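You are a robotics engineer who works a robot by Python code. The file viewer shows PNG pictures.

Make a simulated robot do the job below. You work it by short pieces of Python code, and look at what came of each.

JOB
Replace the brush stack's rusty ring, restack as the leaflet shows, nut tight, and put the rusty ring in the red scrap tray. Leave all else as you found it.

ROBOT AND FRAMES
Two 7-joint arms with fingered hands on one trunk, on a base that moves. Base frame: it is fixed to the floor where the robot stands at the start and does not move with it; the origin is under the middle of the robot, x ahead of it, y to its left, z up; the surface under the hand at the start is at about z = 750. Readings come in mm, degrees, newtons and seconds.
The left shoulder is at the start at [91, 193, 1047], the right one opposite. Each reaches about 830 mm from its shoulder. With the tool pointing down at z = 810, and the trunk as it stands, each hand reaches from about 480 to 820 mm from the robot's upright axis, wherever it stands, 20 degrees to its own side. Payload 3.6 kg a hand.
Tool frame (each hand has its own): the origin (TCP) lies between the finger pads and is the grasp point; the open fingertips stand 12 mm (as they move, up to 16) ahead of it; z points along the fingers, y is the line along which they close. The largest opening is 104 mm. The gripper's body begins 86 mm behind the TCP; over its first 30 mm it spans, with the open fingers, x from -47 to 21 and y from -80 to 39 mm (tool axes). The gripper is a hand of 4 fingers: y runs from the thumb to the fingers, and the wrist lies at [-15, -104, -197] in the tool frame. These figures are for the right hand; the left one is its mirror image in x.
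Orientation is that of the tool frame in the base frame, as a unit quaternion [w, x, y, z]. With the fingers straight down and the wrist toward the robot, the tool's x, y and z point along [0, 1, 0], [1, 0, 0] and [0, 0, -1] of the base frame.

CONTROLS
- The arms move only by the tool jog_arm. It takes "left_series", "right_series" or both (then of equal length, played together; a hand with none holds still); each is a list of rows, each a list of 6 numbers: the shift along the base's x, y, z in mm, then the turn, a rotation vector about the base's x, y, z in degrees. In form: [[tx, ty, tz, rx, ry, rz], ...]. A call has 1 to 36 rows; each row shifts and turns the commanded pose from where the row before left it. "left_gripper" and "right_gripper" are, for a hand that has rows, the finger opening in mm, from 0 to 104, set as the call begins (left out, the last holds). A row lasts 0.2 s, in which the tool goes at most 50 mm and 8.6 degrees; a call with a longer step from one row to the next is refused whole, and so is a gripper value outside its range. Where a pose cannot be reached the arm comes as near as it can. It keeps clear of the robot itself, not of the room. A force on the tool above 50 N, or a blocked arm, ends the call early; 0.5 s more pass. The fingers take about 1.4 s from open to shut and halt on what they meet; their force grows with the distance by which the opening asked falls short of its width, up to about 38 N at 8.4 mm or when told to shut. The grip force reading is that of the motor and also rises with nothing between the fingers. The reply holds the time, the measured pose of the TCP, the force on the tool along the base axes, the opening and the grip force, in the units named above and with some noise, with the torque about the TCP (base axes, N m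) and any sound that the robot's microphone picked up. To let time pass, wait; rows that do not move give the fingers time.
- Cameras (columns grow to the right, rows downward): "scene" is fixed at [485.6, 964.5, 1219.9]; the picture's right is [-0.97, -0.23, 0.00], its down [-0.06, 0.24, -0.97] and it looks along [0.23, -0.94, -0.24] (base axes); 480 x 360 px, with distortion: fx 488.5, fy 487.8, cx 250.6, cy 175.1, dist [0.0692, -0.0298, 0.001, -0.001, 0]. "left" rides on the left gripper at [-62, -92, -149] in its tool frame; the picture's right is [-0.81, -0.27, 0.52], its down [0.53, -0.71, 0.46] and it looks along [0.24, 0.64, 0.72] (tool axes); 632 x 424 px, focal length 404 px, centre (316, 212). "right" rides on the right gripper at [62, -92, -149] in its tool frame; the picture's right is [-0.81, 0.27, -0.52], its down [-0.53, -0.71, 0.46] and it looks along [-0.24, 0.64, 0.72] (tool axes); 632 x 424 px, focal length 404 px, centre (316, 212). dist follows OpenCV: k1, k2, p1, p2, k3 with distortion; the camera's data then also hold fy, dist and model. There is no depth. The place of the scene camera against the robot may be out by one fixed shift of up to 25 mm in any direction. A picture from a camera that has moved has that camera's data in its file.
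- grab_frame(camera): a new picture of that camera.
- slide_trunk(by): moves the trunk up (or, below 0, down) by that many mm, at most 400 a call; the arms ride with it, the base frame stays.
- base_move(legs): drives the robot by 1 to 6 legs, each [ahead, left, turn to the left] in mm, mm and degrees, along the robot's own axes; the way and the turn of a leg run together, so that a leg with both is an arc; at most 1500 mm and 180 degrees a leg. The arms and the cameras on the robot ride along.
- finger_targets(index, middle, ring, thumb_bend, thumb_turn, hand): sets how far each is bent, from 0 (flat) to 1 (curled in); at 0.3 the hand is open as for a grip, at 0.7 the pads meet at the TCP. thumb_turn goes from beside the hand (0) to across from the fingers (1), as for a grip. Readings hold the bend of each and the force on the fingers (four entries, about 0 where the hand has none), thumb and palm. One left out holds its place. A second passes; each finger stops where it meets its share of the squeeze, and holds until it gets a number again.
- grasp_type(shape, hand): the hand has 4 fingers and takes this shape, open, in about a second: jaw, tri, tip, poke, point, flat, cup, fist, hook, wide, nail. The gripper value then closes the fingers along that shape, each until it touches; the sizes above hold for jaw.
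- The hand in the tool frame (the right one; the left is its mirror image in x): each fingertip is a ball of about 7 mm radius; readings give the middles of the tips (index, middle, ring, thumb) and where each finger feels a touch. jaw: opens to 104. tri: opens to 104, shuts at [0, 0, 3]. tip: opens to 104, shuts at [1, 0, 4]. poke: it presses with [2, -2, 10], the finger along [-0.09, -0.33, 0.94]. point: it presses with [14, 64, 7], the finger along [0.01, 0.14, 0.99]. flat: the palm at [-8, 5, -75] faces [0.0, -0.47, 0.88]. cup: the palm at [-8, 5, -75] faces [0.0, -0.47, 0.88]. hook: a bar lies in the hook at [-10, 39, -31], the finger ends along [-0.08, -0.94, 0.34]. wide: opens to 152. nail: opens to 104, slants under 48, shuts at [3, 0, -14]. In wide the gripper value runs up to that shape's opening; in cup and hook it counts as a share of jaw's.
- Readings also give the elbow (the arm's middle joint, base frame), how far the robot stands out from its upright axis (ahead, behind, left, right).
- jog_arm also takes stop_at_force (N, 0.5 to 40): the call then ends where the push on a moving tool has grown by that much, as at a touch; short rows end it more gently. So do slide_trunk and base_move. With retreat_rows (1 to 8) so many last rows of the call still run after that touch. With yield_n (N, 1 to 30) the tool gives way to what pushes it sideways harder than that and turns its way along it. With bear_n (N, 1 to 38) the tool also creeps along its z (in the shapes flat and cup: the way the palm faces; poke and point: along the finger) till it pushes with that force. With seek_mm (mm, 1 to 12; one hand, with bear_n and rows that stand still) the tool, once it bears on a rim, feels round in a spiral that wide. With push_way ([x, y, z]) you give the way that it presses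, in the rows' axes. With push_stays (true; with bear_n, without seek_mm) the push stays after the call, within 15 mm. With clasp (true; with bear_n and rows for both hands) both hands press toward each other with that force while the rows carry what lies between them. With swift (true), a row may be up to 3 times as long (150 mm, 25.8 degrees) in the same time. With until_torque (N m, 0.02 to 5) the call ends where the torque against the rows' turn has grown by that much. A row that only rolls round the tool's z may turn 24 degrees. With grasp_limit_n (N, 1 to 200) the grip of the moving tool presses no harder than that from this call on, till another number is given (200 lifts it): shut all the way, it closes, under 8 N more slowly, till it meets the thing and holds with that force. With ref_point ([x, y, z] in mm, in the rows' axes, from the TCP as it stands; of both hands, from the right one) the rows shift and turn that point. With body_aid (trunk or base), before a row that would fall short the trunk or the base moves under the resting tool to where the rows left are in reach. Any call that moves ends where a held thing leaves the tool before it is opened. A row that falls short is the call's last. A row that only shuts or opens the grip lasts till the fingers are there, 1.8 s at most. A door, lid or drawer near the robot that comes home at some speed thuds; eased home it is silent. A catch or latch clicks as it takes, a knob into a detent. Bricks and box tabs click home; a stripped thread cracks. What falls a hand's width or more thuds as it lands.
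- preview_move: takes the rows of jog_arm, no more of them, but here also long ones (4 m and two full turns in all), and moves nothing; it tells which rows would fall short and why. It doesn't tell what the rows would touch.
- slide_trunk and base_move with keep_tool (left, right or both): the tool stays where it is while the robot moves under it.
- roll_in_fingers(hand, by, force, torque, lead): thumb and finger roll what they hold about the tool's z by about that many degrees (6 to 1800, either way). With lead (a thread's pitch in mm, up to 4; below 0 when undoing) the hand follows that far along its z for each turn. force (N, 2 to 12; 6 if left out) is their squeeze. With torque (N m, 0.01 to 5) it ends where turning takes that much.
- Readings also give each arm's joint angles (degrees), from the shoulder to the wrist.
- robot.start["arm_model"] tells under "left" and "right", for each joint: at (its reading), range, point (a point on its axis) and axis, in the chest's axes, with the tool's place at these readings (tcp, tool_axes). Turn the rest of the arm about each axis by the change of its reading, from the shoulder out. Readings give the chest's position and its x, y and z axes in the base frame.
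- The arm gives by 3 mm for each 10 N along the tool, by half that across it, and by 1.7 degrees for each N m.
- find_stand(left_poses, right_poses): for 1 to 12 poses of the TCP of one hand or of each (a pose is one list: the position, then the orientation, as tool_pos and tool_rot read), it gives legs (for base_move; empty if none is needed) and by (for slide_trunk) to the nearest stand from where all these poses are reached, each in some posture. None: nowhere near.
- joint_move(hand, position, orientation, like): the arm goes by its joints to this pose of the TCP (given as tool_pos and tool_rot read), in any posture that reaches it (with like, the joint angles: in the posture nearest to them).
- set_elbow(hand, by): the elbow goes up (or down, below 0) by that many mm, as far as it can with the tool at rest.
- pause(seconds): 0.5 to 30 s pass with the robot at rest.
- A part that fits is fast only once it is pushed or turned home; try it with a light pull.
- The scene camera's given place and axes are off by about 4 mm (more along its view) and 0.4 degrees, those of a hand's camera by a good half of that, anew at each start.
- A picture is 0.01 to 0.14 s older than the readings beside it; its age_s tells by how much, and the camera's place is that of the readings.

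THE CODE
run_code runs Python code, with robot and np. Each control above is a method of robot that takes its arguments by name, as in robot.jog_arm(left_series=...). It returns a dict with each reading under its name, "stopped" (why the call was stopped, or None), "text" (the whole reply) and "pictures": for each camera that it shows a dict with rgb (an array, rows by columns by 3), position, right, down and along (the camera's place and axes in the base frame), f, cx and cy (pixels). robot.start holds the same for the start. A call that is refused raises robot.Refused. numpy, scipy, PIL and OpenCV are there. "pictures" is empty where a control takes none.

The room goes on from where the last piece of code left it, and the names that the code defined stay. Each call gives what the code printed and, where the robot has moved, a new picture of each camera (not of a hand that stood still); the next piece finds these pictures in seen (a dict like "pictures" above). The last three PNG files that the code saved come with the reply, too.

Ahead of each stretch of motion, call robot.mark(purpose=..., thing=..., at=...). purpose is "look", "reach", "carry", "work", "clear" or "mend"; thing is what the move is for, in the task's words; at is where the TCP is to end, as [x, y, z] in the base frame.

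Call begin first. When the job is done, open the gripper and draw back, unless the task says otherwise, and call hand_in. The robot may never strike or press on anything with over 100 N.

Request:
begin()

```text
The code runs in /workdir/runs/start0.
clock: 0.0
left_tool_pos: [581.4, -7.0, 1011.4]
left_tool_rot: [0.0, 0.707, 0.707, 0.0]
left_force: [-1.8, -0.2, 0.2]
left_ft_torque: [0.0, 0.02, 0.01]
left_grip_width: 103.8
left_gripper_force: 0.0
left_shape: jaw
left_bend: [0.3, 0.3, 0.3, 0.3, 0.97]
left_finger forces: [0.0, 0.0, 0.0, 0.1, 0.0, 0.0]
left_fingertips: [[-6.2, 58.4, 3.2], [11.0, 59.2, 4.8], [27.9, 60.3, -0.1], [1.0, -59.3, 2.6]]
left_joint angles: [117.6, 8.8, -48.0, 92.6, 41.4, -115.2, 54.9]
left_elbow: [401.7, 221.3, 1020.8]
right_tool_pos: [365.4, -362.6, 1094.9]
right_tool_rot: [0.0, 0.707, 0.708, 0.001]
right_force: [0.1, -0.1, 0.9]
right_ft_torque: [0.0, 0.01, -0.02]
right_grip_width: 103.3
right_gripper_force: 0.0
right_shape: jaw
right_bend: [0.3, 0.3, 0.3, 0.3, 0.97]
right_finger forces: [0.0, 0.0, 0.0, 0.0, 0.0, 0.0]
right_fingertips: [[5.7, 57.9, 3.5], [-11.4, 59.4, 3.9], [-28.7, 59.1, -0.2], [0.3, -58.7, 2.6]]
right_joint angles: [75.8, 128.1, -10.7, 120.0, 122.1, -67.3, 18.6]
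right_elbow: [-7.9, -440.2, 1206.8]
trunk travel left (down, up): [-275.0, 261.0]
robot x, y, heading: [1.9, 3.3, -0.1]
stands out: [658.0, 288.0, 288.0, 516.0]
chest position: [74.1, -0.1, 1058.3]
chest axes: [[0.8142, 0.0, -0.5806], [0.0, 1.0, 0.0], [0.5806, 0.0, 0.8142]]
at 0 s; pictures: scene, right, left
```

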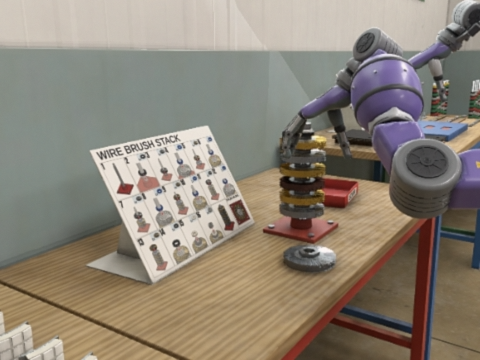

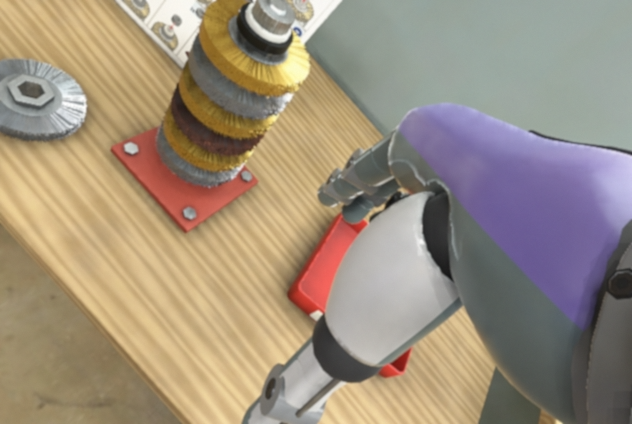

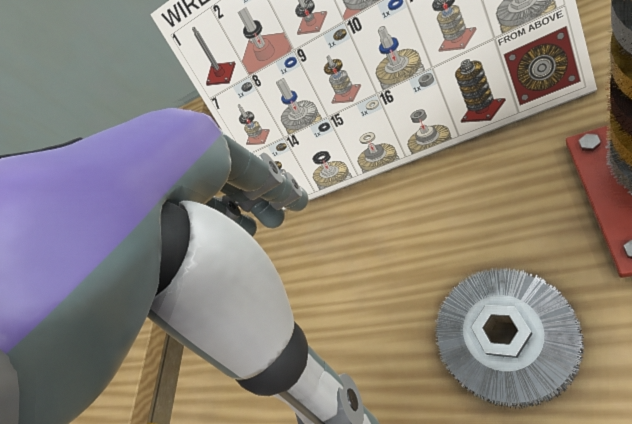

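```python
import numpy as np, cv2, json
from PIL import Image
np.set_printoptions(precision=3, suppress=True, linewidth=150)
st=robot.start
print(st.keys())
for k,p in st['pictures'].items():
    print(k,{kk:(vv if kk!='rgb' else vv.shape) for kk,vv in p.items()})
print(json.dumps(st['arm_model']))
def save(img,name,s=1,box=None):
    if box is not None:
        x0,y0,x1,y1=box; img=img[y0:y1,x0:x1]
    im=Image.fromarray(np.ascontiguousarray(img).astype(np.uint8))
    if s!=1: im=im.resize((int(im.width*s),int(im.height*s)),Image.LANCZOS)
    im.save(name)
P0=st['pictures']
save(P0['scene']['rgb'],'s.png',4,(70,100,390,310))
save(P0['left']['rgb'],'l.png',3,(140,0,632,230))
save(P0['right']['rgb'],'r.png',3,(0,0,420,400))
```

```text
dict_keys(['stopped', 'text', 'clock', 'left_tool_pos', 'left_tool_rot', 'left_force', 'left_ft_torque', 'left_grip_width', 'left_gripper_force', 'left_shape', 'left_bend', 'left_finger forces', 'left_fingertips', 'left_joint angles', 'left_elbow', 'right_tool_pos', 'right_tool_rot', 'right_force', 'right_ft_torque', 'right_grip_width', 'right_gripper_force', 'right_shape', 'right_bend', 'right_finger forces', 'right_fingertips', 'right_joint angles', 'right_elbow', 'trunk travel left (down, up)', 'robot x, y, heading', 'stands out', 'chest position', 'chest axes', 'pictures', 'arm_model'])
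scene {'position': array([ 485.6,  964.5, 1219.9]), 'right': array([-0.972, -0.234,  0.   ]), 'down': array([-0.057,  0.236, -0.97 ]), 'along': array([ 0.228, -0.943, -0.243]), 'f': 488.5, 'cx': 250.6, 'cy': 175.1, 'fy': 487.8, 'dist': array([ 0.069, -0.03 ,  0.001, -0.001,  0.   ]), 'model': 'radial', 'age_s': 0.032, 'rgb': (360, 480, 3)}
right {'position': array([ 273. , -301.5, 1244. ]), 'right': array([ 0.275, -0.812,  0.515]), 'down': array([-0.713, -0.532, -0.457]), 'along': array([ 0.645, -0.241, -0.725]), 'f': 404.4, 'cx': 316.0, 'cy': 212.0, 'age_s': 0.023, 'rgb': (424, 632, 3)}
left {'position': array([ 489.4,  -67.1, 1159.4]), 'right': array([-0.276, -0.811, -0.516]), 'down': array([-0.713,  0.533, -0.455]), 'along': array([ 0.644,  0.243, -0.725]), 'f': 404.4, 'cx': 316.0, 'cy': 212.0, 'age_s': 0.029, 'rgb': (424, 632, 3)}
{"left": {"at": [117.59, 8.76, -47.99, 92.56, 41.36, -115.17, 54.89], "range": [[-66.0, 170.0], [-23.0, 147.0], [-147.0, 147.0], [2.0, 144.0], [-164.0, 164.0], [-115.0, 115.0], [-172.0, 172.0]], "point": [[20.0, 124.6, 0.0], [20.0, 192.6, 0.0], [102.0, 206.9, 42.8], [287.2, 218.7, 161.6], [289.5, 153.9, 233.4], [240.8, 8.9, 355.7], [293.3, 8.9, 339.1]], "axis": [[0.0, -1.0, 0.0], [-0.4631, 0.0, 0.8863], [-0.876, -0.1522, -0.4577], [0.4344, -0.6615, -0.6113], [0.2487, 0.7404, -0.6245], [-0.2461, -0.5753, -0.7801], [-0.9536, -0.0002, 0.301]], "slides": [false, false, false, false, false, false, false], "tcp": [440.4, -6.0, 255.7], "tool_axes": [[-0.0002, 1.0, -0.0001], [0.8143, 0.0002, 0.5805], [0.5805, 0.0001, -0.8143]]}, "right": {"at": [75.82, 128.15, -10.67, 120.05, 122.11, -67.29, 18.59], "range": [[-66.0, 170.0], [-23.0, 147.0], [-147.0, 147.0], [2.0, 144.0], [-164.0, 164.0], [-115.0, 115.0], [-172.0, 172.0]], "point": [[20.0, -124.6, 0.0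], [20.0, -192.6, 0.0], [-36.1, -266.2, 14.2], [-155.7, -441.3, 73.9], [-107.1, -435.7, 157.3], [16.3, -377.9, 298.0], [68.8, -377.9, 281.4]], "axis": [[0.0, -1.0, 0.0], [-0.245, 0.0, -0.9695], [-0.5989, -0.7864, 0.1513], [-0.7039, 0.607, 0.3688], [0.6304, 0.2948, 0.7181], [0.0971, -0.9478, 0.3039], [0.9538, 0.0014, -0.3004]], "slides": [false, false, false, false, false, false, false], "tcp": [215.9, -362.6, 198.1], "tool_axes": [[-0.0014, 1.0, 0.0002], [0.8139, 0.001, 0.581], [0.581, 0.0009, -0.8139]]}}
at 0 s; pictures: s.png, l.png, r.png
```

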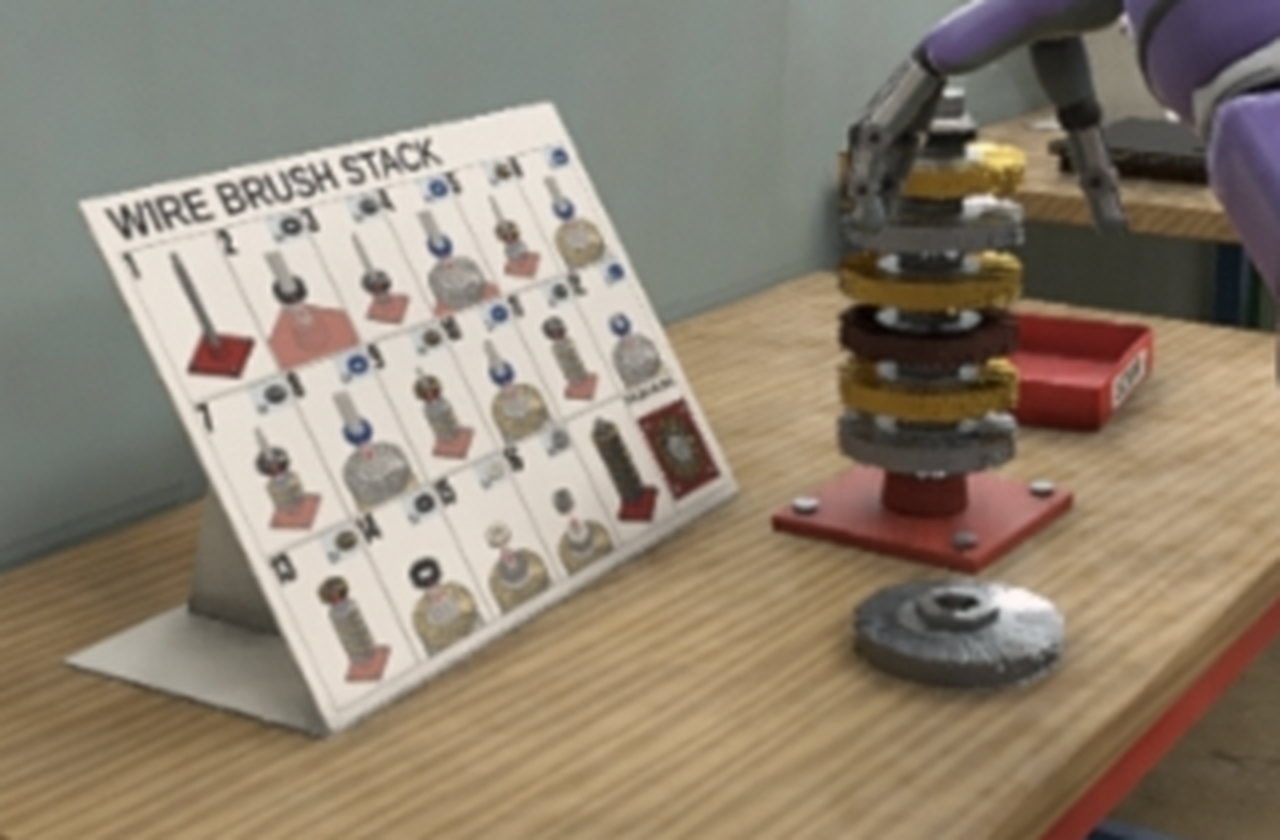

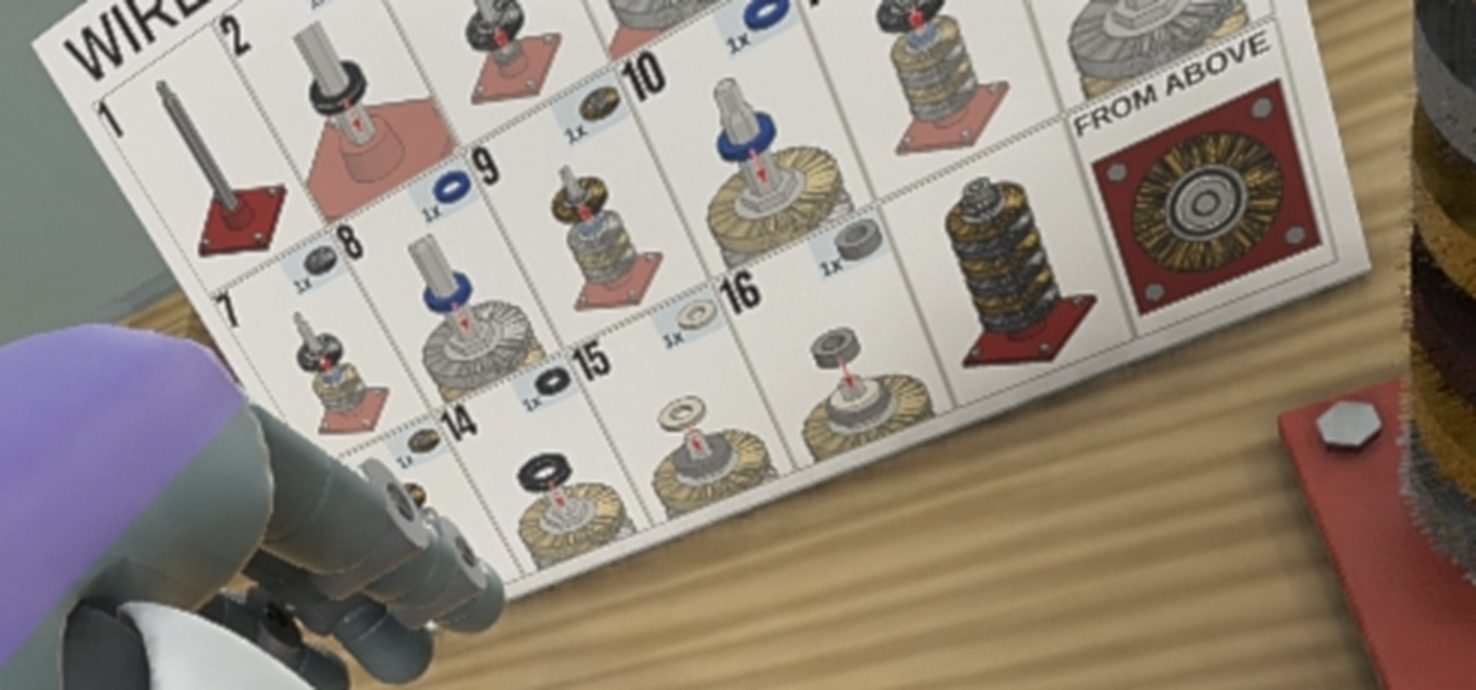

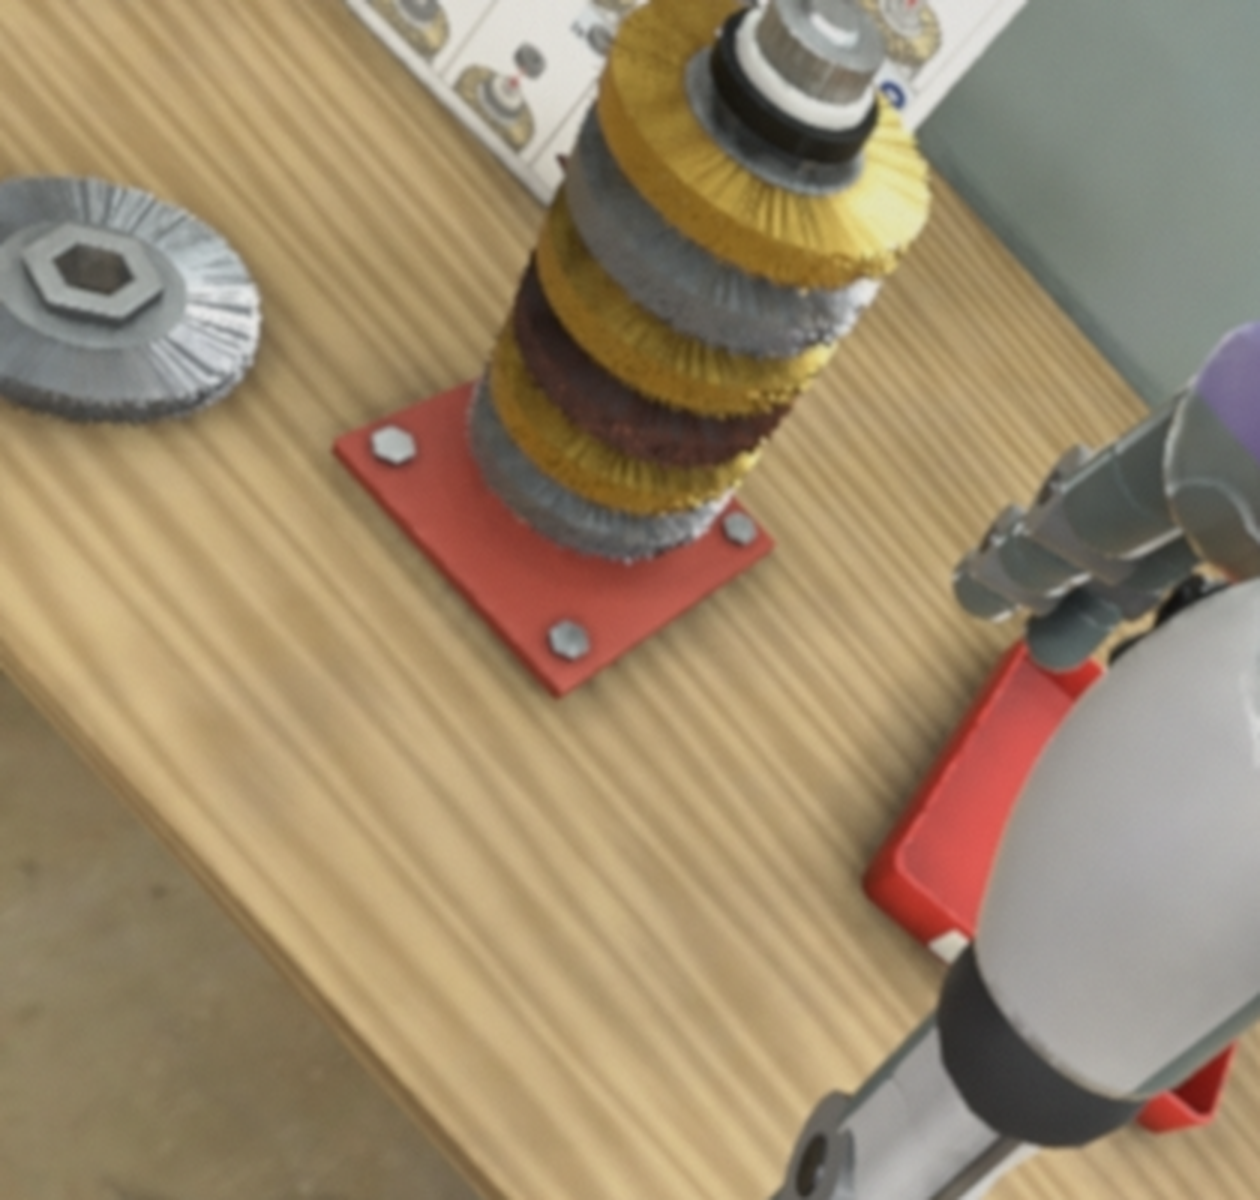

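```python
from scipy.spatial.transform import Rotation as Rot
from scipy.optimize import least_squares
def grab(cam,n=1):
    ps=[robot.grab_frame(camera=cam) for _ in range(n)]
    ps=[p['pictures'][cam] for p in ps]
    p=dict(ps[-1]); p['rgb']=np.mean([q['rgb'].astype(float) for q in ps],0)
    p['position']=np.mean([q['position'] for q in ps],0)
    for k in ('right','down','along'):
        v=np.mean([q[k] for q in ps],0); p[k]=v/np.linalg.norm(v)
    return p
def KD(p):
    K=np.array([[p['f'],0,p['cx']],[0,p.get('fy',p['f']),p['cy']],[0,0,1.]])
    return K,np.array(p.get('dist',np.zeros(5)),float)
def CR(p):
    M=np.array([p['right'],p['down'],p['along']],float)
    U,S,Vt=np.linalg.svd(M); return U@Vt
def proj(p,X):
    X=np.atleast_2d(np.array(X,float)); K,D=KD(p)
    Xc=(X-p['position'])@CR(p).T
    uv,_=cv2.projectPoints(Xc.reshape(-1,1,3),np.zeros(3),np.zeros(3),K,D)
    return uv.reshape(-1,2)
def ray(p,uv):
    K,D=KD(p); n=cv2.undistortPoints(np.array(uv,float).reshape(-1,1,2),K,D).reshape(-1,2)
    d=np.c_[n,np.ones(len(n))]@CR(p); d/=np.linalg.norm(d,axis=1)[:,None]
    return d if np.ndim(uv)>1 else d[0]
def onz(p,uv,z):
    d=ray(p,uv); o=p['position']
    return o+d*((z-o[2])/d[...,2])[...,None]
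def tri(*obs):
    A=np.zeros((3,3));b=np.zeros(3)
    for p,uv in obs:
        d=ray(p,uv);M=np.eye(3)-np.outer(d,d);A+=M;b+=M@p['position']
    X=np.linalg.solve(A,b)
    return X,[np.round(proj(p,X)[0]-uv,1) for p,uv in obs]
S0=grab('scene',8);L0=grab('left',8);R0=grab('right',8)
print(robot.grab_frame(camera='scene')['text'])
def zoom(p,name,box,s,grid=10,pts=None,gain=1,lines=None):
    x0,y0,x1,y1=box
    M=np.array([[s,0,-(x0)*s],[0,s,-(y0)*s]],float)
    img=np.clip(p['rgb'].astype(np.float32),0,255)
    if gain!=1: img=255*(img/255)**(1/gain)
    o=cv2.warpAffine(img,M,(int((x1-x0)*s),int((y1-y0)*s)),flags=cv2.INTER_CUBIC)
    o=np.ascontiguousarray(np.clip(o,0,255).astype(np.uint8))
    if grid:
        for x in range(int(np.ceil(x0/grid)*grid),int(x1),grid):
            cv2.line(o,(int((x-x0)*s),0),(int((x-x0)*s),8),(0,255,255),1);cv2.putText(o,str(x),(int((x-x0)*s)-10,20),0,0.38,(0,255,255),1)
        for y in range(int(np.ceil(y0/grid)*grid),int(y1),grid):
            cv2.line(o,(0,int((y-y0)*s)),(8,int((y-y0)*s)),(0,255,255),1);cv2.putText(o,str(y),(10,int((y-y0)*s)+4),0,0.38,(0,255,255),1)
    if pts is not None:
        for u,v in pts: cv2.circle(o,(int(round((u-x0)*s)),int(round((v-y0)*s))),1,(0,255,0),-1)
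    if lines is not None:
        for ln in lines:
            q=((np.array(ln)-[x0,y0])*s*16).round().astype(np.int32)
            cv2.polylines(o,[q],False,(0,255,0),1,cv2.LINE_AA,4)
    Image.fromarray(o).save(name); return o
zoom(S0,'s.png',(250,110,370,280),7,gain=1.3)
zoom(R0,'r.png',(100,0,330,240),5)
zoom(L0,'l.png',(420,110,632,424),4)
```

```text
taken
at 0 s; pictures: s.png, r.png, l.png
```

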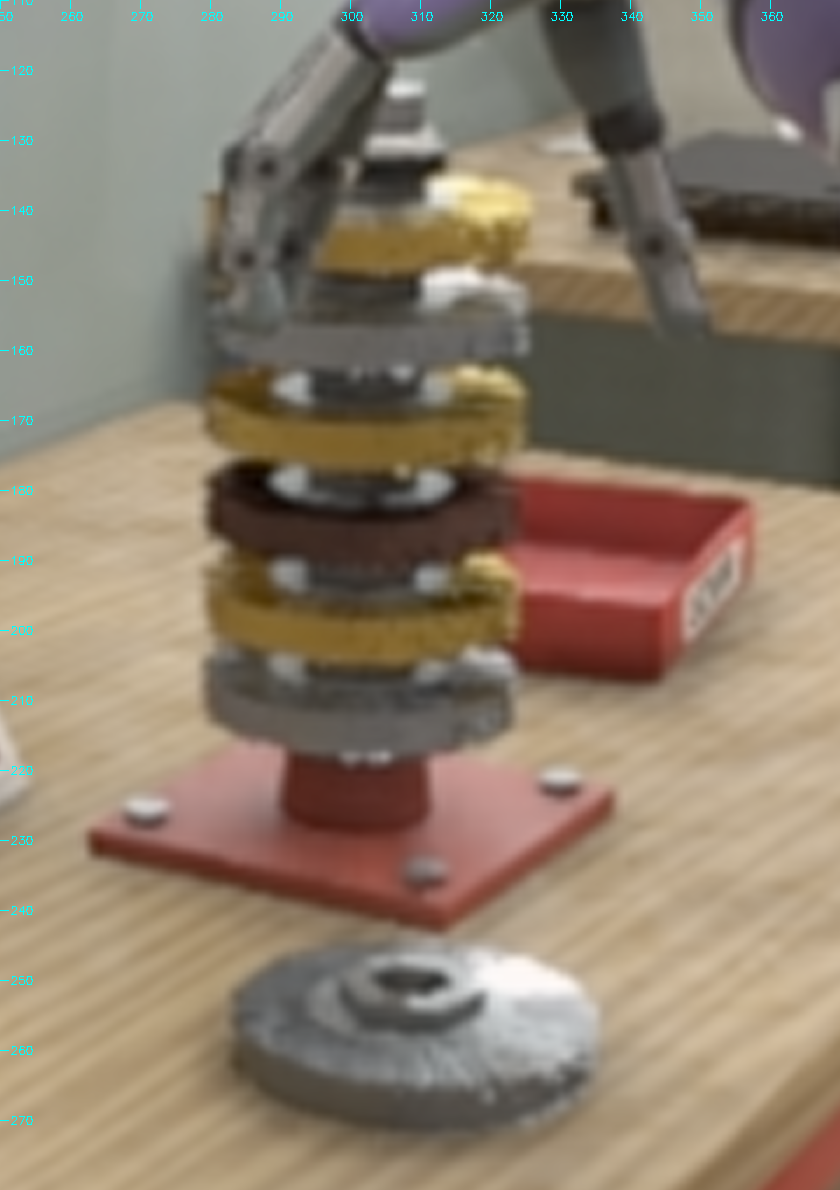

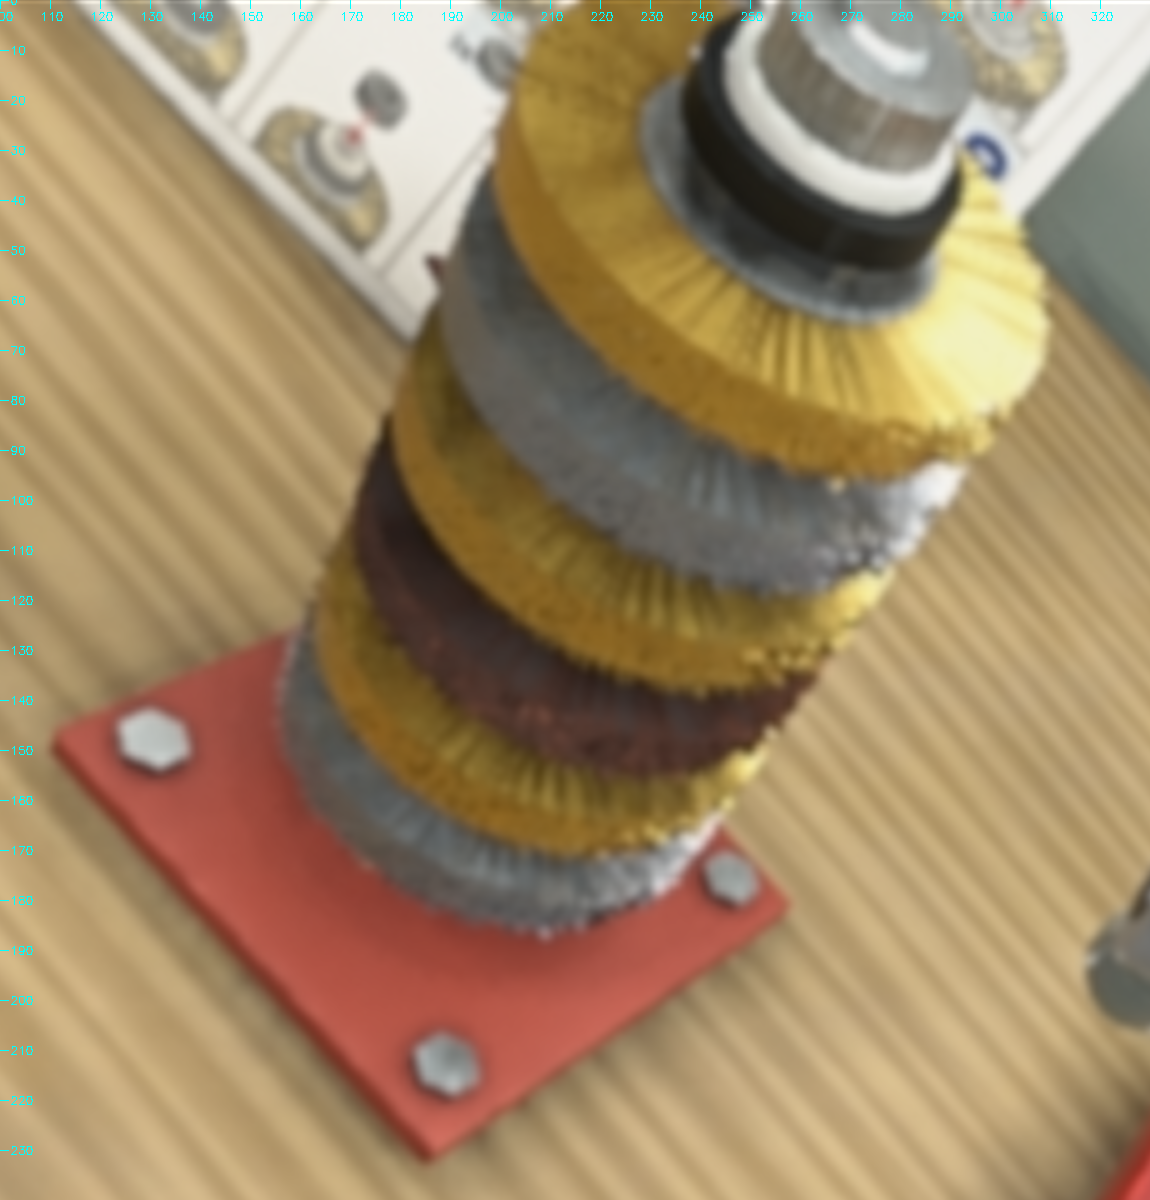

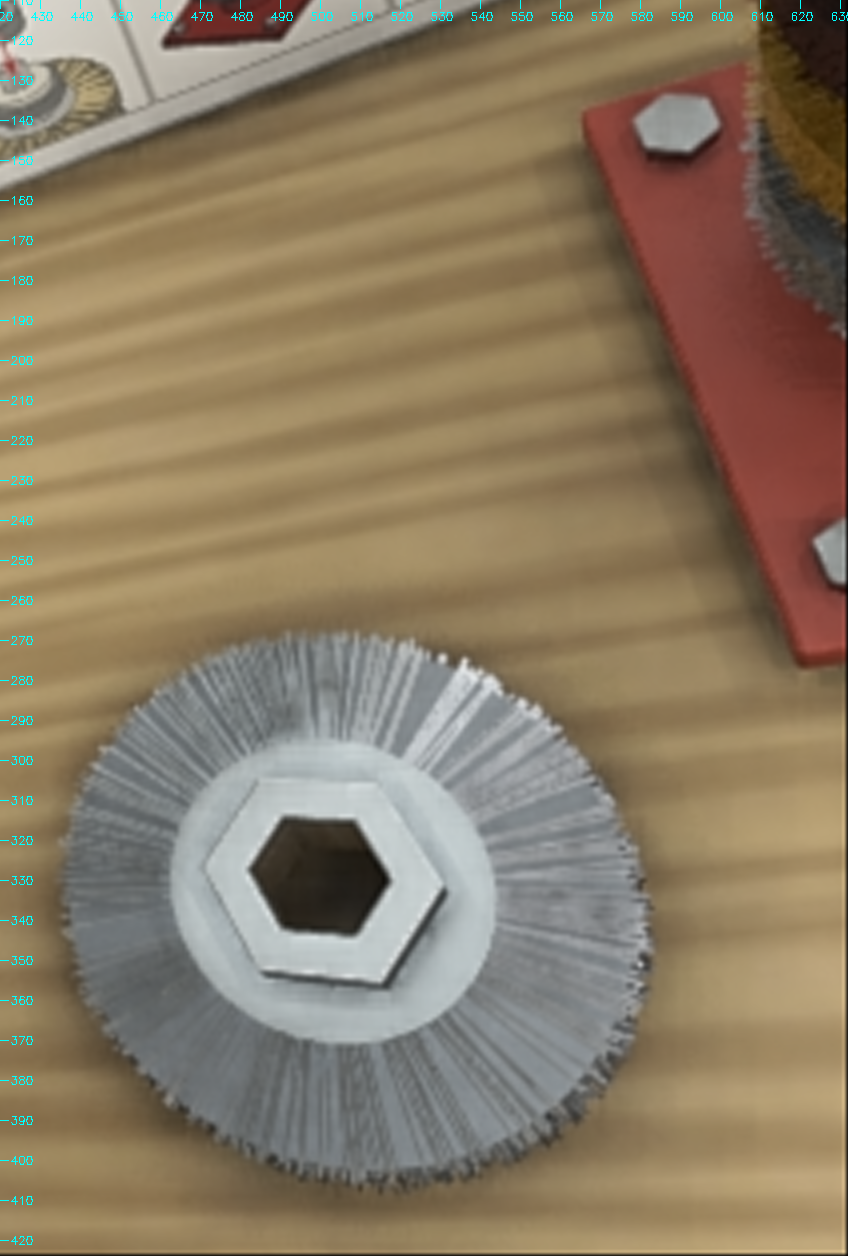

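```python
print('cornerA',tri((L0,(620,275)),(R0,(111,148))),tri((L0,(620,275)),(R0,(111,148)),(S0,(313,239.5))))
print('boltA',tri((L0,(633,248)),(R0,(130.6,147.6))),tri((R0,(130.6,147.6)),(S0,(310.5,234))))
print('boltB',tri((L0,(589,141)),(S0,(270.7,225.3))))
print('boltD',tri((R0,(189,212.5)),(S0,(330,221))))
print('new',tri((L0,(499.5,329)),(R0,(31.7,89.7))),tri((L0,(499.5,329)),(R0,(31.7,89.7)),(S0,(308.5,249.7))))
print('nut top',tri((R0,(277,6)),(S0,(306,122.5))))
zoom(R0,'r.png',(0,40,110,160),9)
zoom(L0,'l.png',(150,0,600,200),3.2,grid=20)
```

```text
cornerA (array([ 601.774, -164.828,  755.77 ]), [array([ 0., -2.]), array([-1.3,  0.4])]) (array([ 597.699, -165.388,  770.255]), [array([ 5.1, -4.4]), array([-1.2, -3.8]), array([1.2, 1.8])])
boltA (array([ 613.531, -184.508,  763.954]), [array([-0. , -1.4]), array([-0.9,  0.3])]) (array([ 607.773, -188.456,  778.101]), [array([ 1.3, -1.5]), array([0.8, 0.6])])
boltB (array([ 714.779, -219.292,  780.97 ]), [array([-1.8, -2.5]), array([0.9, 0.6])])
boltD (array([ 568.151, -295.049,  779.249]), [array([ 1.3, -1.5]), array([0.8, 0.6])])
new (array([601.182, -58.061, 774.724]), [array([ 0.3, -2.3]), array([-1.9,  0.2])]) (array([597.166, -61.188, 787.4  ]), [array([ 3.6, -3.5]), array([-1.7, -3.6]), array([1. , 1.4])])
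nut top (array([ 636.513, -261.812, 1046.462]), [array([ 1.8, -2.6]), array([0.5, 1. ])])
at 0 s; pictures: r.png, l.png
```

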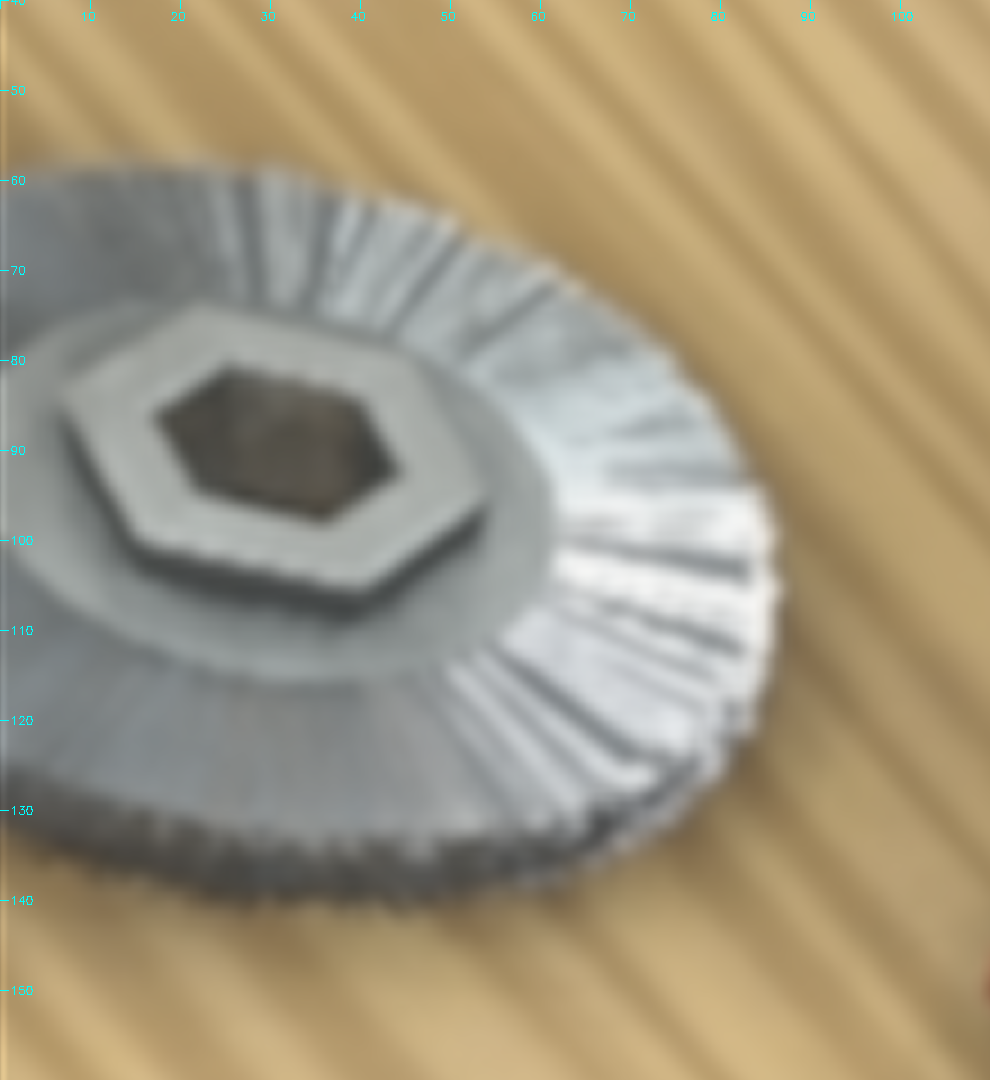

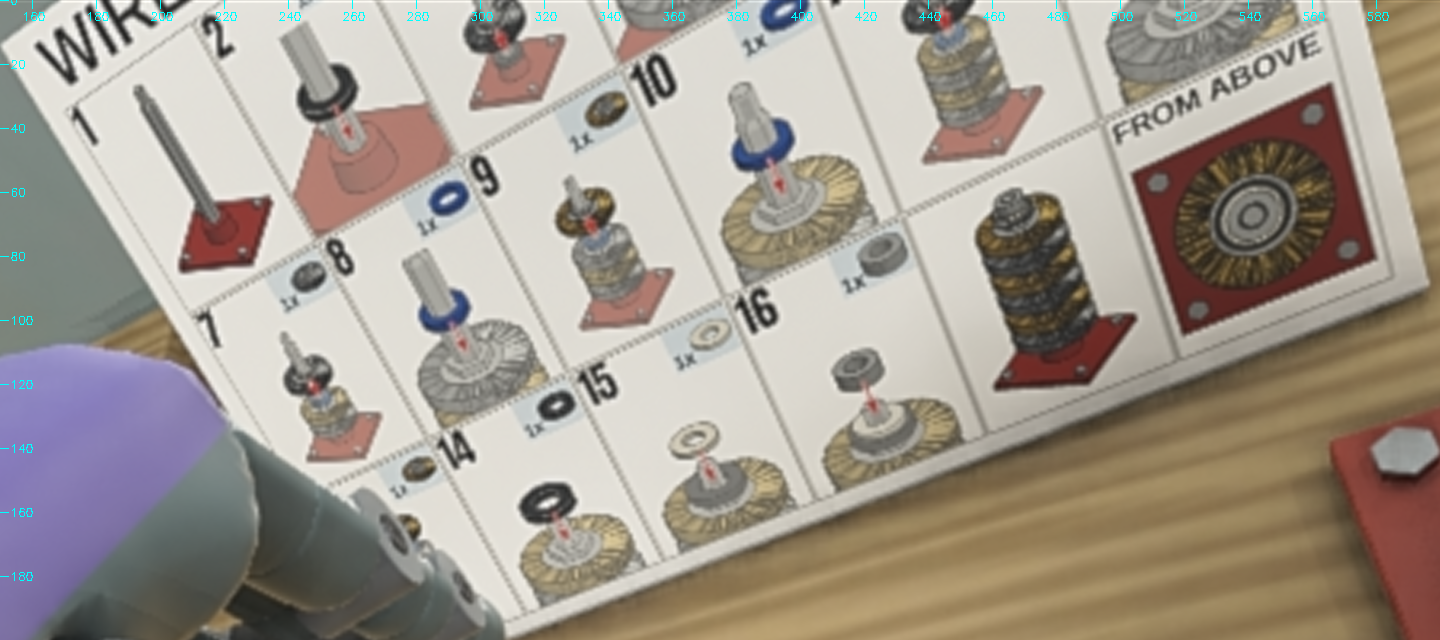

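```python
import copy
def adj(p,dp=np.zeros(3),dr=np.zeros(3)):
    q=dict(p); q['position']=p['position']+dp; Rm=Rot.from_rotvec(np.radians(dr)).as_matrix()
    for k in ('right','down','along'): q[k]=Rm@p[k]
    return q
# plate model: centre cx,cy, yaw, half a, bolt b, ztop, zbolt ; new ring xyz
def pts(x):
    cx,cy,yaw,a,b,zt,zb=x[:7]; Rz=Rot.from_euler('z',yaw,degrees=True).as_matrix()
    d={}
    for n,(sx,sy) in dict(A=(-1,1),B=(1,1),C=(1,-1),D=(-1,-1)).items():
        d['c'+n]=Rz@np.array([sx*a,sy*a,0])+[cx,cy,zt]; d['b'+n]=Rz@np.array([sx*b,sy*b,0])+[cx,cy,zb]
    d['new']=x[7:10]; d['top']=np.array([cx,cy,x[10]]); return d
obs={'L':{'cA':(619.5,274.5),'cB':(566,138),'bB':(589.2,141),'new':(499.7,329)},
     'R':{'cA':(110.8,147.5),'cD':(185.7,230.3),'cC':(257.8,180.5),'bA':(130.6,147.5),'bD':(189,212.2),'bC':(246.2,175.3),'new':(30.8,89.1),'top':(277.5,6.0)},
     'S':{'cA':(313.2,239.7),'cB':(262.6,229),'cD':(337.8,223),'bA':(310.6,234),'bB':(270.7,225.2),'bD':(330,221),'new':(308.4,249.7),'top':(306,122.5)}}
def cams(x): return {'L':adj(L0,x[11:14],x[14:17]),'R':adj(R0,x[17:20],x[20:23]),'S':adj(S0,x[23:26],x[26:29])}
def res(x):
    d=pts(x);c=cams(x);r=[]
    for k in obs:
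        for n,uv in obs[k].items(): r+=list((proj(c[k],d[n])[0]-uv)/(0.5 if n!='top' else (1 if k=='R' else 3)))
    r+=list(x[11:14]/1.5)+list(x[14:17]/.2)+list(x[17:20]/1.5)+list(x[20:23]/.2)+list(x[23:26]/15)+list(x[26:29]/.3)
    return np.array(r)
x0=np.r_[640,-255,-20,70,56,758,763,601,-58,775,1030,np.zeros(18)]
sol=least_squares(res,x0);x=sol.x;print(x[:11],x[11:17],x[17:23],x[23:],sep='\n');print(sol.fun)
C0=cams(x)
ax=x[:2].copy()
for n,uv in dict(nut_top=(306,124),collar_top=(303,132.5),collar_bot=(303,136.5),r6t=(302,143),r6b=(302,149.5),r5t=(302,156.5),r5b=(302,163),r4t=(302,171),r4b=(302,177),r3t=(302,185.5),r3b=(302,191.5),r2b=(302,205),r1b=(302,218)).items():
    d=ray(C0['S'],uv);o=C0['S']['position']
    rr={'nut_top':15,'collar_top':25,'collar_bot':25}.get(n,60)
    t=(np.linalg.norm(ax-o[:2])-rr)/np.linalg.norm(d[:2]);print(n,o+t*d)
hx=[(490.5,313.6),(509,314.7),(517.5,330),(508.3,343.7),(490.2,342.4),(482,327.3)]
ho=[(484.3,304.5),(516,306),(531,331.8),(515.5,355.2),(485.3,352.1),(471,326.5)]
for h in (hx,ho):
    q=onz(C0['L'],h,x[9]);c=q.mean(0);print(c,np.linalg.norm(q-c,axis=1),np.degrees(np.arctan2(*(q-c)[:,1::-1].T))%60)
q=onz(C0['L'],[(435,330),(500,268),(582,340),(515,404),(560,295),(455,380)],x[9]-8);print(np.linalg.norm(q[:,:2]-x[7:9],axis=1))
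print('tray',onz(C0['R'],[(288,293),(342,214),(367,221),(386,376),(404,372)],785))
print('trayS',onz(C0['S'],[(344.5,206.8),(357,190)],750))
print('leaflet',onz(C0['S'],[(152,283),(254,223),(86,265),(118,251)],750),onz(C0['L'],[(596,90),(310,200)],750))
print('edge',onz(C0['R'],[(0,218),(180,420)],750),onz(C0['S'],[(283,357),(418,222),(385,183),(275,168),(0,270),(0,282),(170,358)],750))
```

```text
[ 643.412 -258.233  -20.001   73.67    57.559  763.009  770.952  597.93   -58.728  780.832 1039.764]
[ 0.853 -1.3   -0.865 -0.067  0.078  0.091]
[-0.821  1.265  0.949  0.07   0.053  0.019]
[-3.209  3.507 -8.419  0.047 -0.119  0.056]
[ 0.617 -1.039 -0.419  1.432  0.131 -0.096 -0.162 -0.217 -0.442 -1.983  1.073  0.202  0.239  1.581 -0.224  0.081 -0.005  0.485 -0.013  0.063 -0.016
  0.108 -1.142 -0.609 -0.004  0.912 -0.278 -0.836  0.018  0.4   -0.476 -0.338  0.471 -0.173 -0.254 -0.062  0.617  0.104 -0.955 -0.037  0.569 -0.867
 -0.576 -0.337  0.39   0.456 -0.548  0.843  0.633  0.349  0.265  0.093 -0.214  0.234 -0.561  0.156 -0.398  0.185]
nut_top [ 634.319 -244.277 1037.897]
collar_top [ 639.865 -233.484 1017.995]
collar_bot [ 639.62  -233.516 1007.936]
r6t [ 637.083 -198.548  997.815]
r6b [ 636.704 -198.598  981.742]
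r5t [ 636.296 -198.652  964.311]
r5b [ 635.918 -198.702  948.013]
r4t [ 635.452 -198.763  927.804]
r4b [ 635.103 -198.809  912.539]
r3t [ 634.609 -198.873  890.757]
r3b [ 634.26  -198.919  875.27 ]
r2b [ 633.475 -199.021  840.087]
r1b [ 632.721 -199.118  805.77 ]
[598.326 -58.755 780.832] [14.338 14.485 14.012 13.893 14.321 14.055] [58.616 56.629 57.642 58.049 58.036 58.757]
[597.81  -58.951 780.832] [24.314 24.151 23.606 23.551 23.448 23.711] [ 0.442 56.525 57.149 58.318 59.057 57.8  ]
[57.814 58.113 58.693 57.534 56.877 58.665]
tray [[ 532.469 -456.89   785.   ]
 [ 708.19  -495.505  785.   ]
 [ 726.937 -543.162  785.   ]
 [ 497.788 -633.896  785.   ]
 [ 516.761 -663.273  785.   ]]
trayS [[ 540.956 -494.291  750.   ]
 [ 509.55  -696.05   750.   ]]
leaflet [[ 898.751  114.945  750.   ]
 [ 777.633 -286.514  750.   ]
 [1079.38    65.314  750.   ]
 [1049.041  -21.966  750.   ]] [[ 778.689 -275.426  750.   ]
 [ 877.318   70.151  750.   ]]
edge [[ 454.684 -131.596  750.   ]
 [ 352.966 -405.282  750.   ]] [[ 593.234  300.511  750.   ]
 [ 335.778 -402.328  750.   ]
 [ 414.446 -814.256  750.   ]
 [ 846.564 -957.17   750.   ]
 [1246.297  127.036  750.   ]
 [1205.173  176.284  750.   ]
 [ 763.32   342.863  750.   ]]
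at 0 s; pictures: none, as the robot has not moved
```

```python
def circ(c,r,z,n=72,a0=0,a1=360):
    t=np.radians(np.linspace(a0,a1,n+1)); return np.c_[c[0]+r*np.cos(t),c[1]+r*np.sin(t),np.full(n+1,z)]
def fitc(p,uvs,c,r0,z0):
    def f(v):
        q=onz(p,uvs,v[1]); return np.linalg.norm(q[:,:2]-c,axis=1)-v[0]
    s=least_squares(f,[r0,z0]); return s.x,s.fun
cR=C0['R']
print('nut top',fitc(cR,[(259,2),(264,13),(274,20.5),(286,23),(295,17),(292,5)],ax,18,1035))
print('nut bot',fitc(cR,[(251.5,8),(255,20),(266,31),(278,34.5),(288,32)],ax,18,1020))
print('washer bot',fitc(cR,[(245,12),(249,26),(260,37),(275,43),(286,40.5),(291,33)],ax,22,1018))
print('collar bot',fitc(cR,[(236.5,20),(241,35),(252,46),(265,52.5),(278,54.3),(287,50)],ax,25,1008))
print('disc',fitc(cR,[(228,25),(232,40),(244,54),(258,62),(273,64.5),(287,58)],ax,32,1000))
print('r6 bot',fitc(cR,[(199,35),(205,55),(222,76),(243,90),(267,96),(288,93)],ax,58,982))
print('r4 bot',fitc(cR,[(178,86),(187,107),(204,126),(222,135.5),(240,139),(258,136)],ax,58,912))
print('r1 bot',fitc(cR,[(155.5,143),(162,162),(176,175),(193,184),(210,187),(230,181)],ax,58,805))
def q2R(q): return Rot.from_quat([q[1],q[2],q[3],q[0]])
def R2q(R): q=R.as_quat(); return [float(q[3]),float(q[0]),float(q[1]),float(q[2])]
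RD=Rot.from_matrix(np.array([[0,1,0],[1,0,0],[0,0,-1.]]).T)
def rz(a): return Rot.from_euler('z',a,degrees=True)
def ori(yaw,tilt=0,hand='right'):
    # tilt>0: hand leans to ring-finger side, so the shaft passes by the index
    s=1 if hand=='right' else -1
    return rz(yaw)*RD*Rot.from_euler('y',s*tilt,degrees=True)
print(ori(0,35).inv().apply([0,0,1]))
last=st
def pose(h='right',r=None):
    r=r or last; return np.array(r[h+'_tool_pos'],float),q2R(r[h+'_tool_rot'])
def prev(wps,h='right'):
    p,R=pose(h);rows=[]
    for q,S in wps:
        rows.append(list(np.array(q,float)-p)+list(np.degrees((S*R.inv()).as_rotvec())));p,R=np.array(q,float),S
    r=robot.preview_move(**{h+'_series':[[float(v) for v in w] for w in rows]});print(r['text']);return r
for yaw in (0,20,40):
    r=prev([([643,-258,1100],ori(yaw)),([643,-258,1030],ori(yaw))])
print(r.keys())
```

```text
nut top (array([  21.435, 1039.015]), array([-2.956,  1.429,  1.881, -0.566, -1.19 ,  1.402]))
nut bot (array([  19.915, 1024.21 ]), array([-1.221, -0.99 ,  1.01 , -0.107,  1.308]))
washer bot (array([  25.066, 1018.91 ]), array([-2.349, -0.326,  1.241,  0.569, -0.812,  1.678]))
collar bot (array([  28.171, 1007.393]), array([-1.488, -0.193,  0.444, -0.   ,  0.068,  1.169]))
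disc (array([ 32.744, 998.053]), array([-0.934, -0.625,  0.679,  0.472, -0.574,  0.982]))
r6 bot (array([ 54.403, 977.375]), array([-0.777, -1.114, -0.02 ,  0.78 , -0.185,  1.316]))
r4 bot (array([ 56.314, 907.786]), array([-0.737, -2.346,  0.16 ,  0.778,  0.81 ,  1.335]))
r1 bot (array([ 58.682, 804.983]), array([-1.565, -0.266, -0.86 ,  0.305,  1.256,  1.131]))
[ 0.574  0.    -0.819]
every row is in reach
right fingertips at the last pose, as now bent (base frame): [[701.0, -252.0, 1026.0], [702.0, -269.0, 1025.0], [702.0, -286.0, 1030.0], [584.0, -258.0, 1028.0]]
every row is in reach
right fingertips at the last pose, as now bent (base frame): [[696.0, -233.0, 1026.0], [702.0, -248.0, 1025.0], [708.0, -264.0, 1029.0], [588.0, -278.0, 1028.0]]
every row is in reach
right fingertips at the last pose, as now bent (base frame): [[684.0, -216.0, 1026.0], [695.0, -229.0, 1025.0], [706.0, -242.0, 1030.0], [598.0, -296.0, 1028.0]]
dict_keys(['stopped', 'text', 'every row is in reach', 'right fingertips at the last pose, as now bent (base frame)', 'pictures'])
at 0 s; pictures: scene
```

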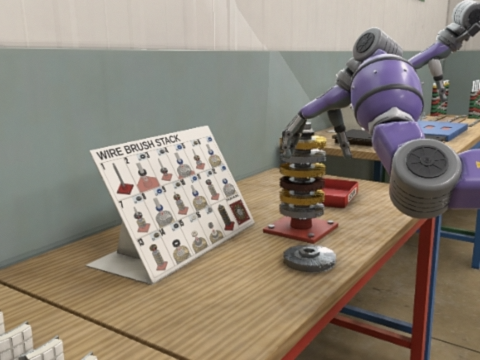

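```python
from scipy.spatial.transform import Slerp
def rows_for(h,wps,v=40,w=7.5,n=None,blend=25,start=None,ease=True):
    p,R=start if start is not None else pose(h)
    Ps=[np.array(p,float)]+[np.array(a[0],float) for a in wps]; Rs=[R]+[a[1] for a in wps]
    vs=[a[2] if len(a)>2 else v for a in wps]
    T=[0]
    for i in range(len(wps)):
        T.append(T[-1]+max(np.linalg.norm(Ps[i+1]-Ps[i])/vs[i],np.degrees((Rs[i+1]*Rs[i].inv()).magnitude())/w,1e-3))
    T=np.array(T); Ps=np.array(Ps); sl=Slerp(T,Rot.concatenate(Rs))
    def at(t):
        q=np.array([np.interp(t,T,Ps[:,k]) for k in range(3)])
        for i in range(1,len(T)-1):
            la=np.linalg.norm(Ps[i]-Ps[i-1]);lb=np.linalg.norm(Ps[i+1]-Ps[i])
            bl=wps[i-1][3] if len(wps[i-1])>3 else blend
            if min(la,lb)<1e-6 or bl<=0: continue
            ta=min(bl/la,.45)*(T[i]-T[i-1]);tb=min(bl/lb,.45)*(T[i+1]-T[i])
            if T[i]-ta<t<T[i]+tb:
                s=(t-T[i]+ta)/(ta+tb)
                A=Ps[i]+(Ps[i-1]-Ps[i])*ta/(T[i]-T[i-1]);B=Ps[i]+(Ps[i+1]-Ps[i])*tb/(T[i+1]-T[i])
                q=(1-s)**2*A+2*s*(1-s)*Ps[i]+s*s*B
        return q,sl(min(max(t,0),T[-1]))
    N=n or (int(np.ceil(T[-1]))+(2 if ease and T[-1]>1.2 else 0))
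    N=max(N,1)
    while True:
        wt=np.ones(N)
        if ease and N>=4: wt[0]=.4;wt[-1]=.25;wt[-2]=.65;wt[1]=min(wt[1],.8)
        ts=np.r_[0,np.cumsum(wt)]/wt.sum()*T[-1]
        S=[at(t) for t in ts]
        rows=[list(S[i+1][0]-S[i][0])+list(np.degrees((S[i+1][1]*S[i][1].inv()).as_rotvec())) for i in range(N)]
        a=np.array(rows)
        if np.linalg.norm(a[:,:3],axis=1).max()<49.5 and np.linalg.norm(a[:,3:],axis=1).max()<8.5: break
        N+=1
    return [[float(v) for v in r] for r in rows]
def show(r,h='right'):
    print('t',r['clock'],'stop',r['stopped'],'| pos',r[h+'_tool_pos'],'F',r[h+'_force'],'T',r[h+'_ft_torque'],'w',r[h+'_grip_width'],'gf',r[h+'_gripper_force'],'ff',r[h+'_finger forces'])
    ex=[l for l in r['text'].split('\n') if not l.startswith(('left_','right_','clock','trunk','robot x','stands out','chest'))]
    if ex: print('   ',' | '.join(ex))
def do(fn,h='right',quiet=False,**k):
    global last
    r=getattr(robot,fn)(**k); last=r
    if not quiet: show(r,h)
    return r
def go(wps,h='right',v=40,w=7.5,blend=25,grip=None,hold=0,n=None,start=None,**k):
    rows=rows_for(h,wps,v,w,n,blend,start)+[[0.]*6]*hold
    k[h+'_series']=rows
    if grip is not None: k[h+'_gripper']=float(grip)
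    return do('jog_arm',h,**k)
def mark(purpose,thing,at): robot.mark(purpose=purpose,thing=thing,at=[float(round(v,1)) for v in at])
CAMT={}
for h in ('left','right'):
    p,R=pose(h,st);c=(L0 if h=='left' else R0)
    CAMT[h]=(R.inv().apply(c['position']-p),R.inv().apply(CR(c)));print(h,CAMT[h])
def vcam(h,p,R):
    o,M=CAMT[h];M=R.apply(M)
    return dict(position=np.array(p)+R.apply(o),right=M[0],down=M[1],along=M[2],f=404.4,cx=316.,cy=212.)
sp=[[643,-258,z] for z in (755,880,1040,1120)]
for p,yaw,pit,roll in [((520,60,1030),-45,35,0),((520,60,1030),-45,35,-15),((520,60,1030),-45,35,15),((520,80,1020),-40,40,0),((500,60,1030),-35,40,0),((500,60,1030),-35,40,-20)]:
    R=rz(yaw)*Rot.from_euler('y',-pit,degrees=True)*RD*Rot.from_euler('y',roll,degrees=True)
    c=vcam('left',p,R);print(p,yaw,pit,roll,c['position'],proj(c,sp).round().tolist(),proj(C0['S'],np.array(p)+R.apply([[0,60,3],[0,-60,3],[0,0,-80]])).round().tolist())
```

```text
left (array([ -60.1,  -92. , -148. ]), array([[-0.811, -0.276,  0.517],
       [ 0.533, -0.713,  0.455],
       [ 0.243,  0.644,  0.725]]))
right (array([  61.441,  -92.103, -149.144]), array([[-0.811,  0.275, -0.516],
       [-0.532, -0.714,  0.455],
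       [-0.243,  0.644,  0.725]]))
(520, 60, 1030) -45 35 0 [ 364.188  130.818 1098.465] [[554.0, 272.0], [506.0, 192.0], [436.0, 76.0], [396.0, 10.0]] [[329.0, 132.0], [364.0, 177.0], [366.0, 120.0]]
(520, 60, 1030) -45 35 -15 [ 388.459  163.615 1107.076] [[478.0, 318.0], [449.0, 238.0], [407.0, 119.0], [382.0, 52.0]] [[329.0, 132.0], [364.0, 177.0], [357.0, 122.0]]
(520, 60, 1030) -45 35 15 [ 346.904   96.826 1081.593] [[636.0, 211.0], [563.0, 133.0], [458.0, 22.0], [401.0, -39.0]] [[329.0, 132.0], [363.0, 177.0], [374.0, 121.0]]
(520, 80, 1020) -40 40 0 [ 354.505  140.412 1074.238] [[604.0, 274.0], [552.0, 187.0], [478.0, 65.0], [439.0, -0.0]] [[327.0, 137.0], [363.0, 187.0], [370.0, 130.0]]
(500, 60, 1030) -35 40 0 [ 329.869  105.758 1084.238] [[613.0, 286.0], [560.0, 197.0], [485.0, 73.0], [445.0, 6.0]] [[338.0, 131.0], [376.0, 179.0], [384.0, 123.0]]
(500, 60, 1030) -35 40 -20 [ 354.859  154.48  1093.147] [[500.0, 351.0], [474.0, 264.0], [437.0, 142.0], [417.0, 75.0]] [[338.0, 131.0], [377.0, 179.0], [373.0, 127.0]]
at 0 s; pictures: none, as the robot has not moved
```

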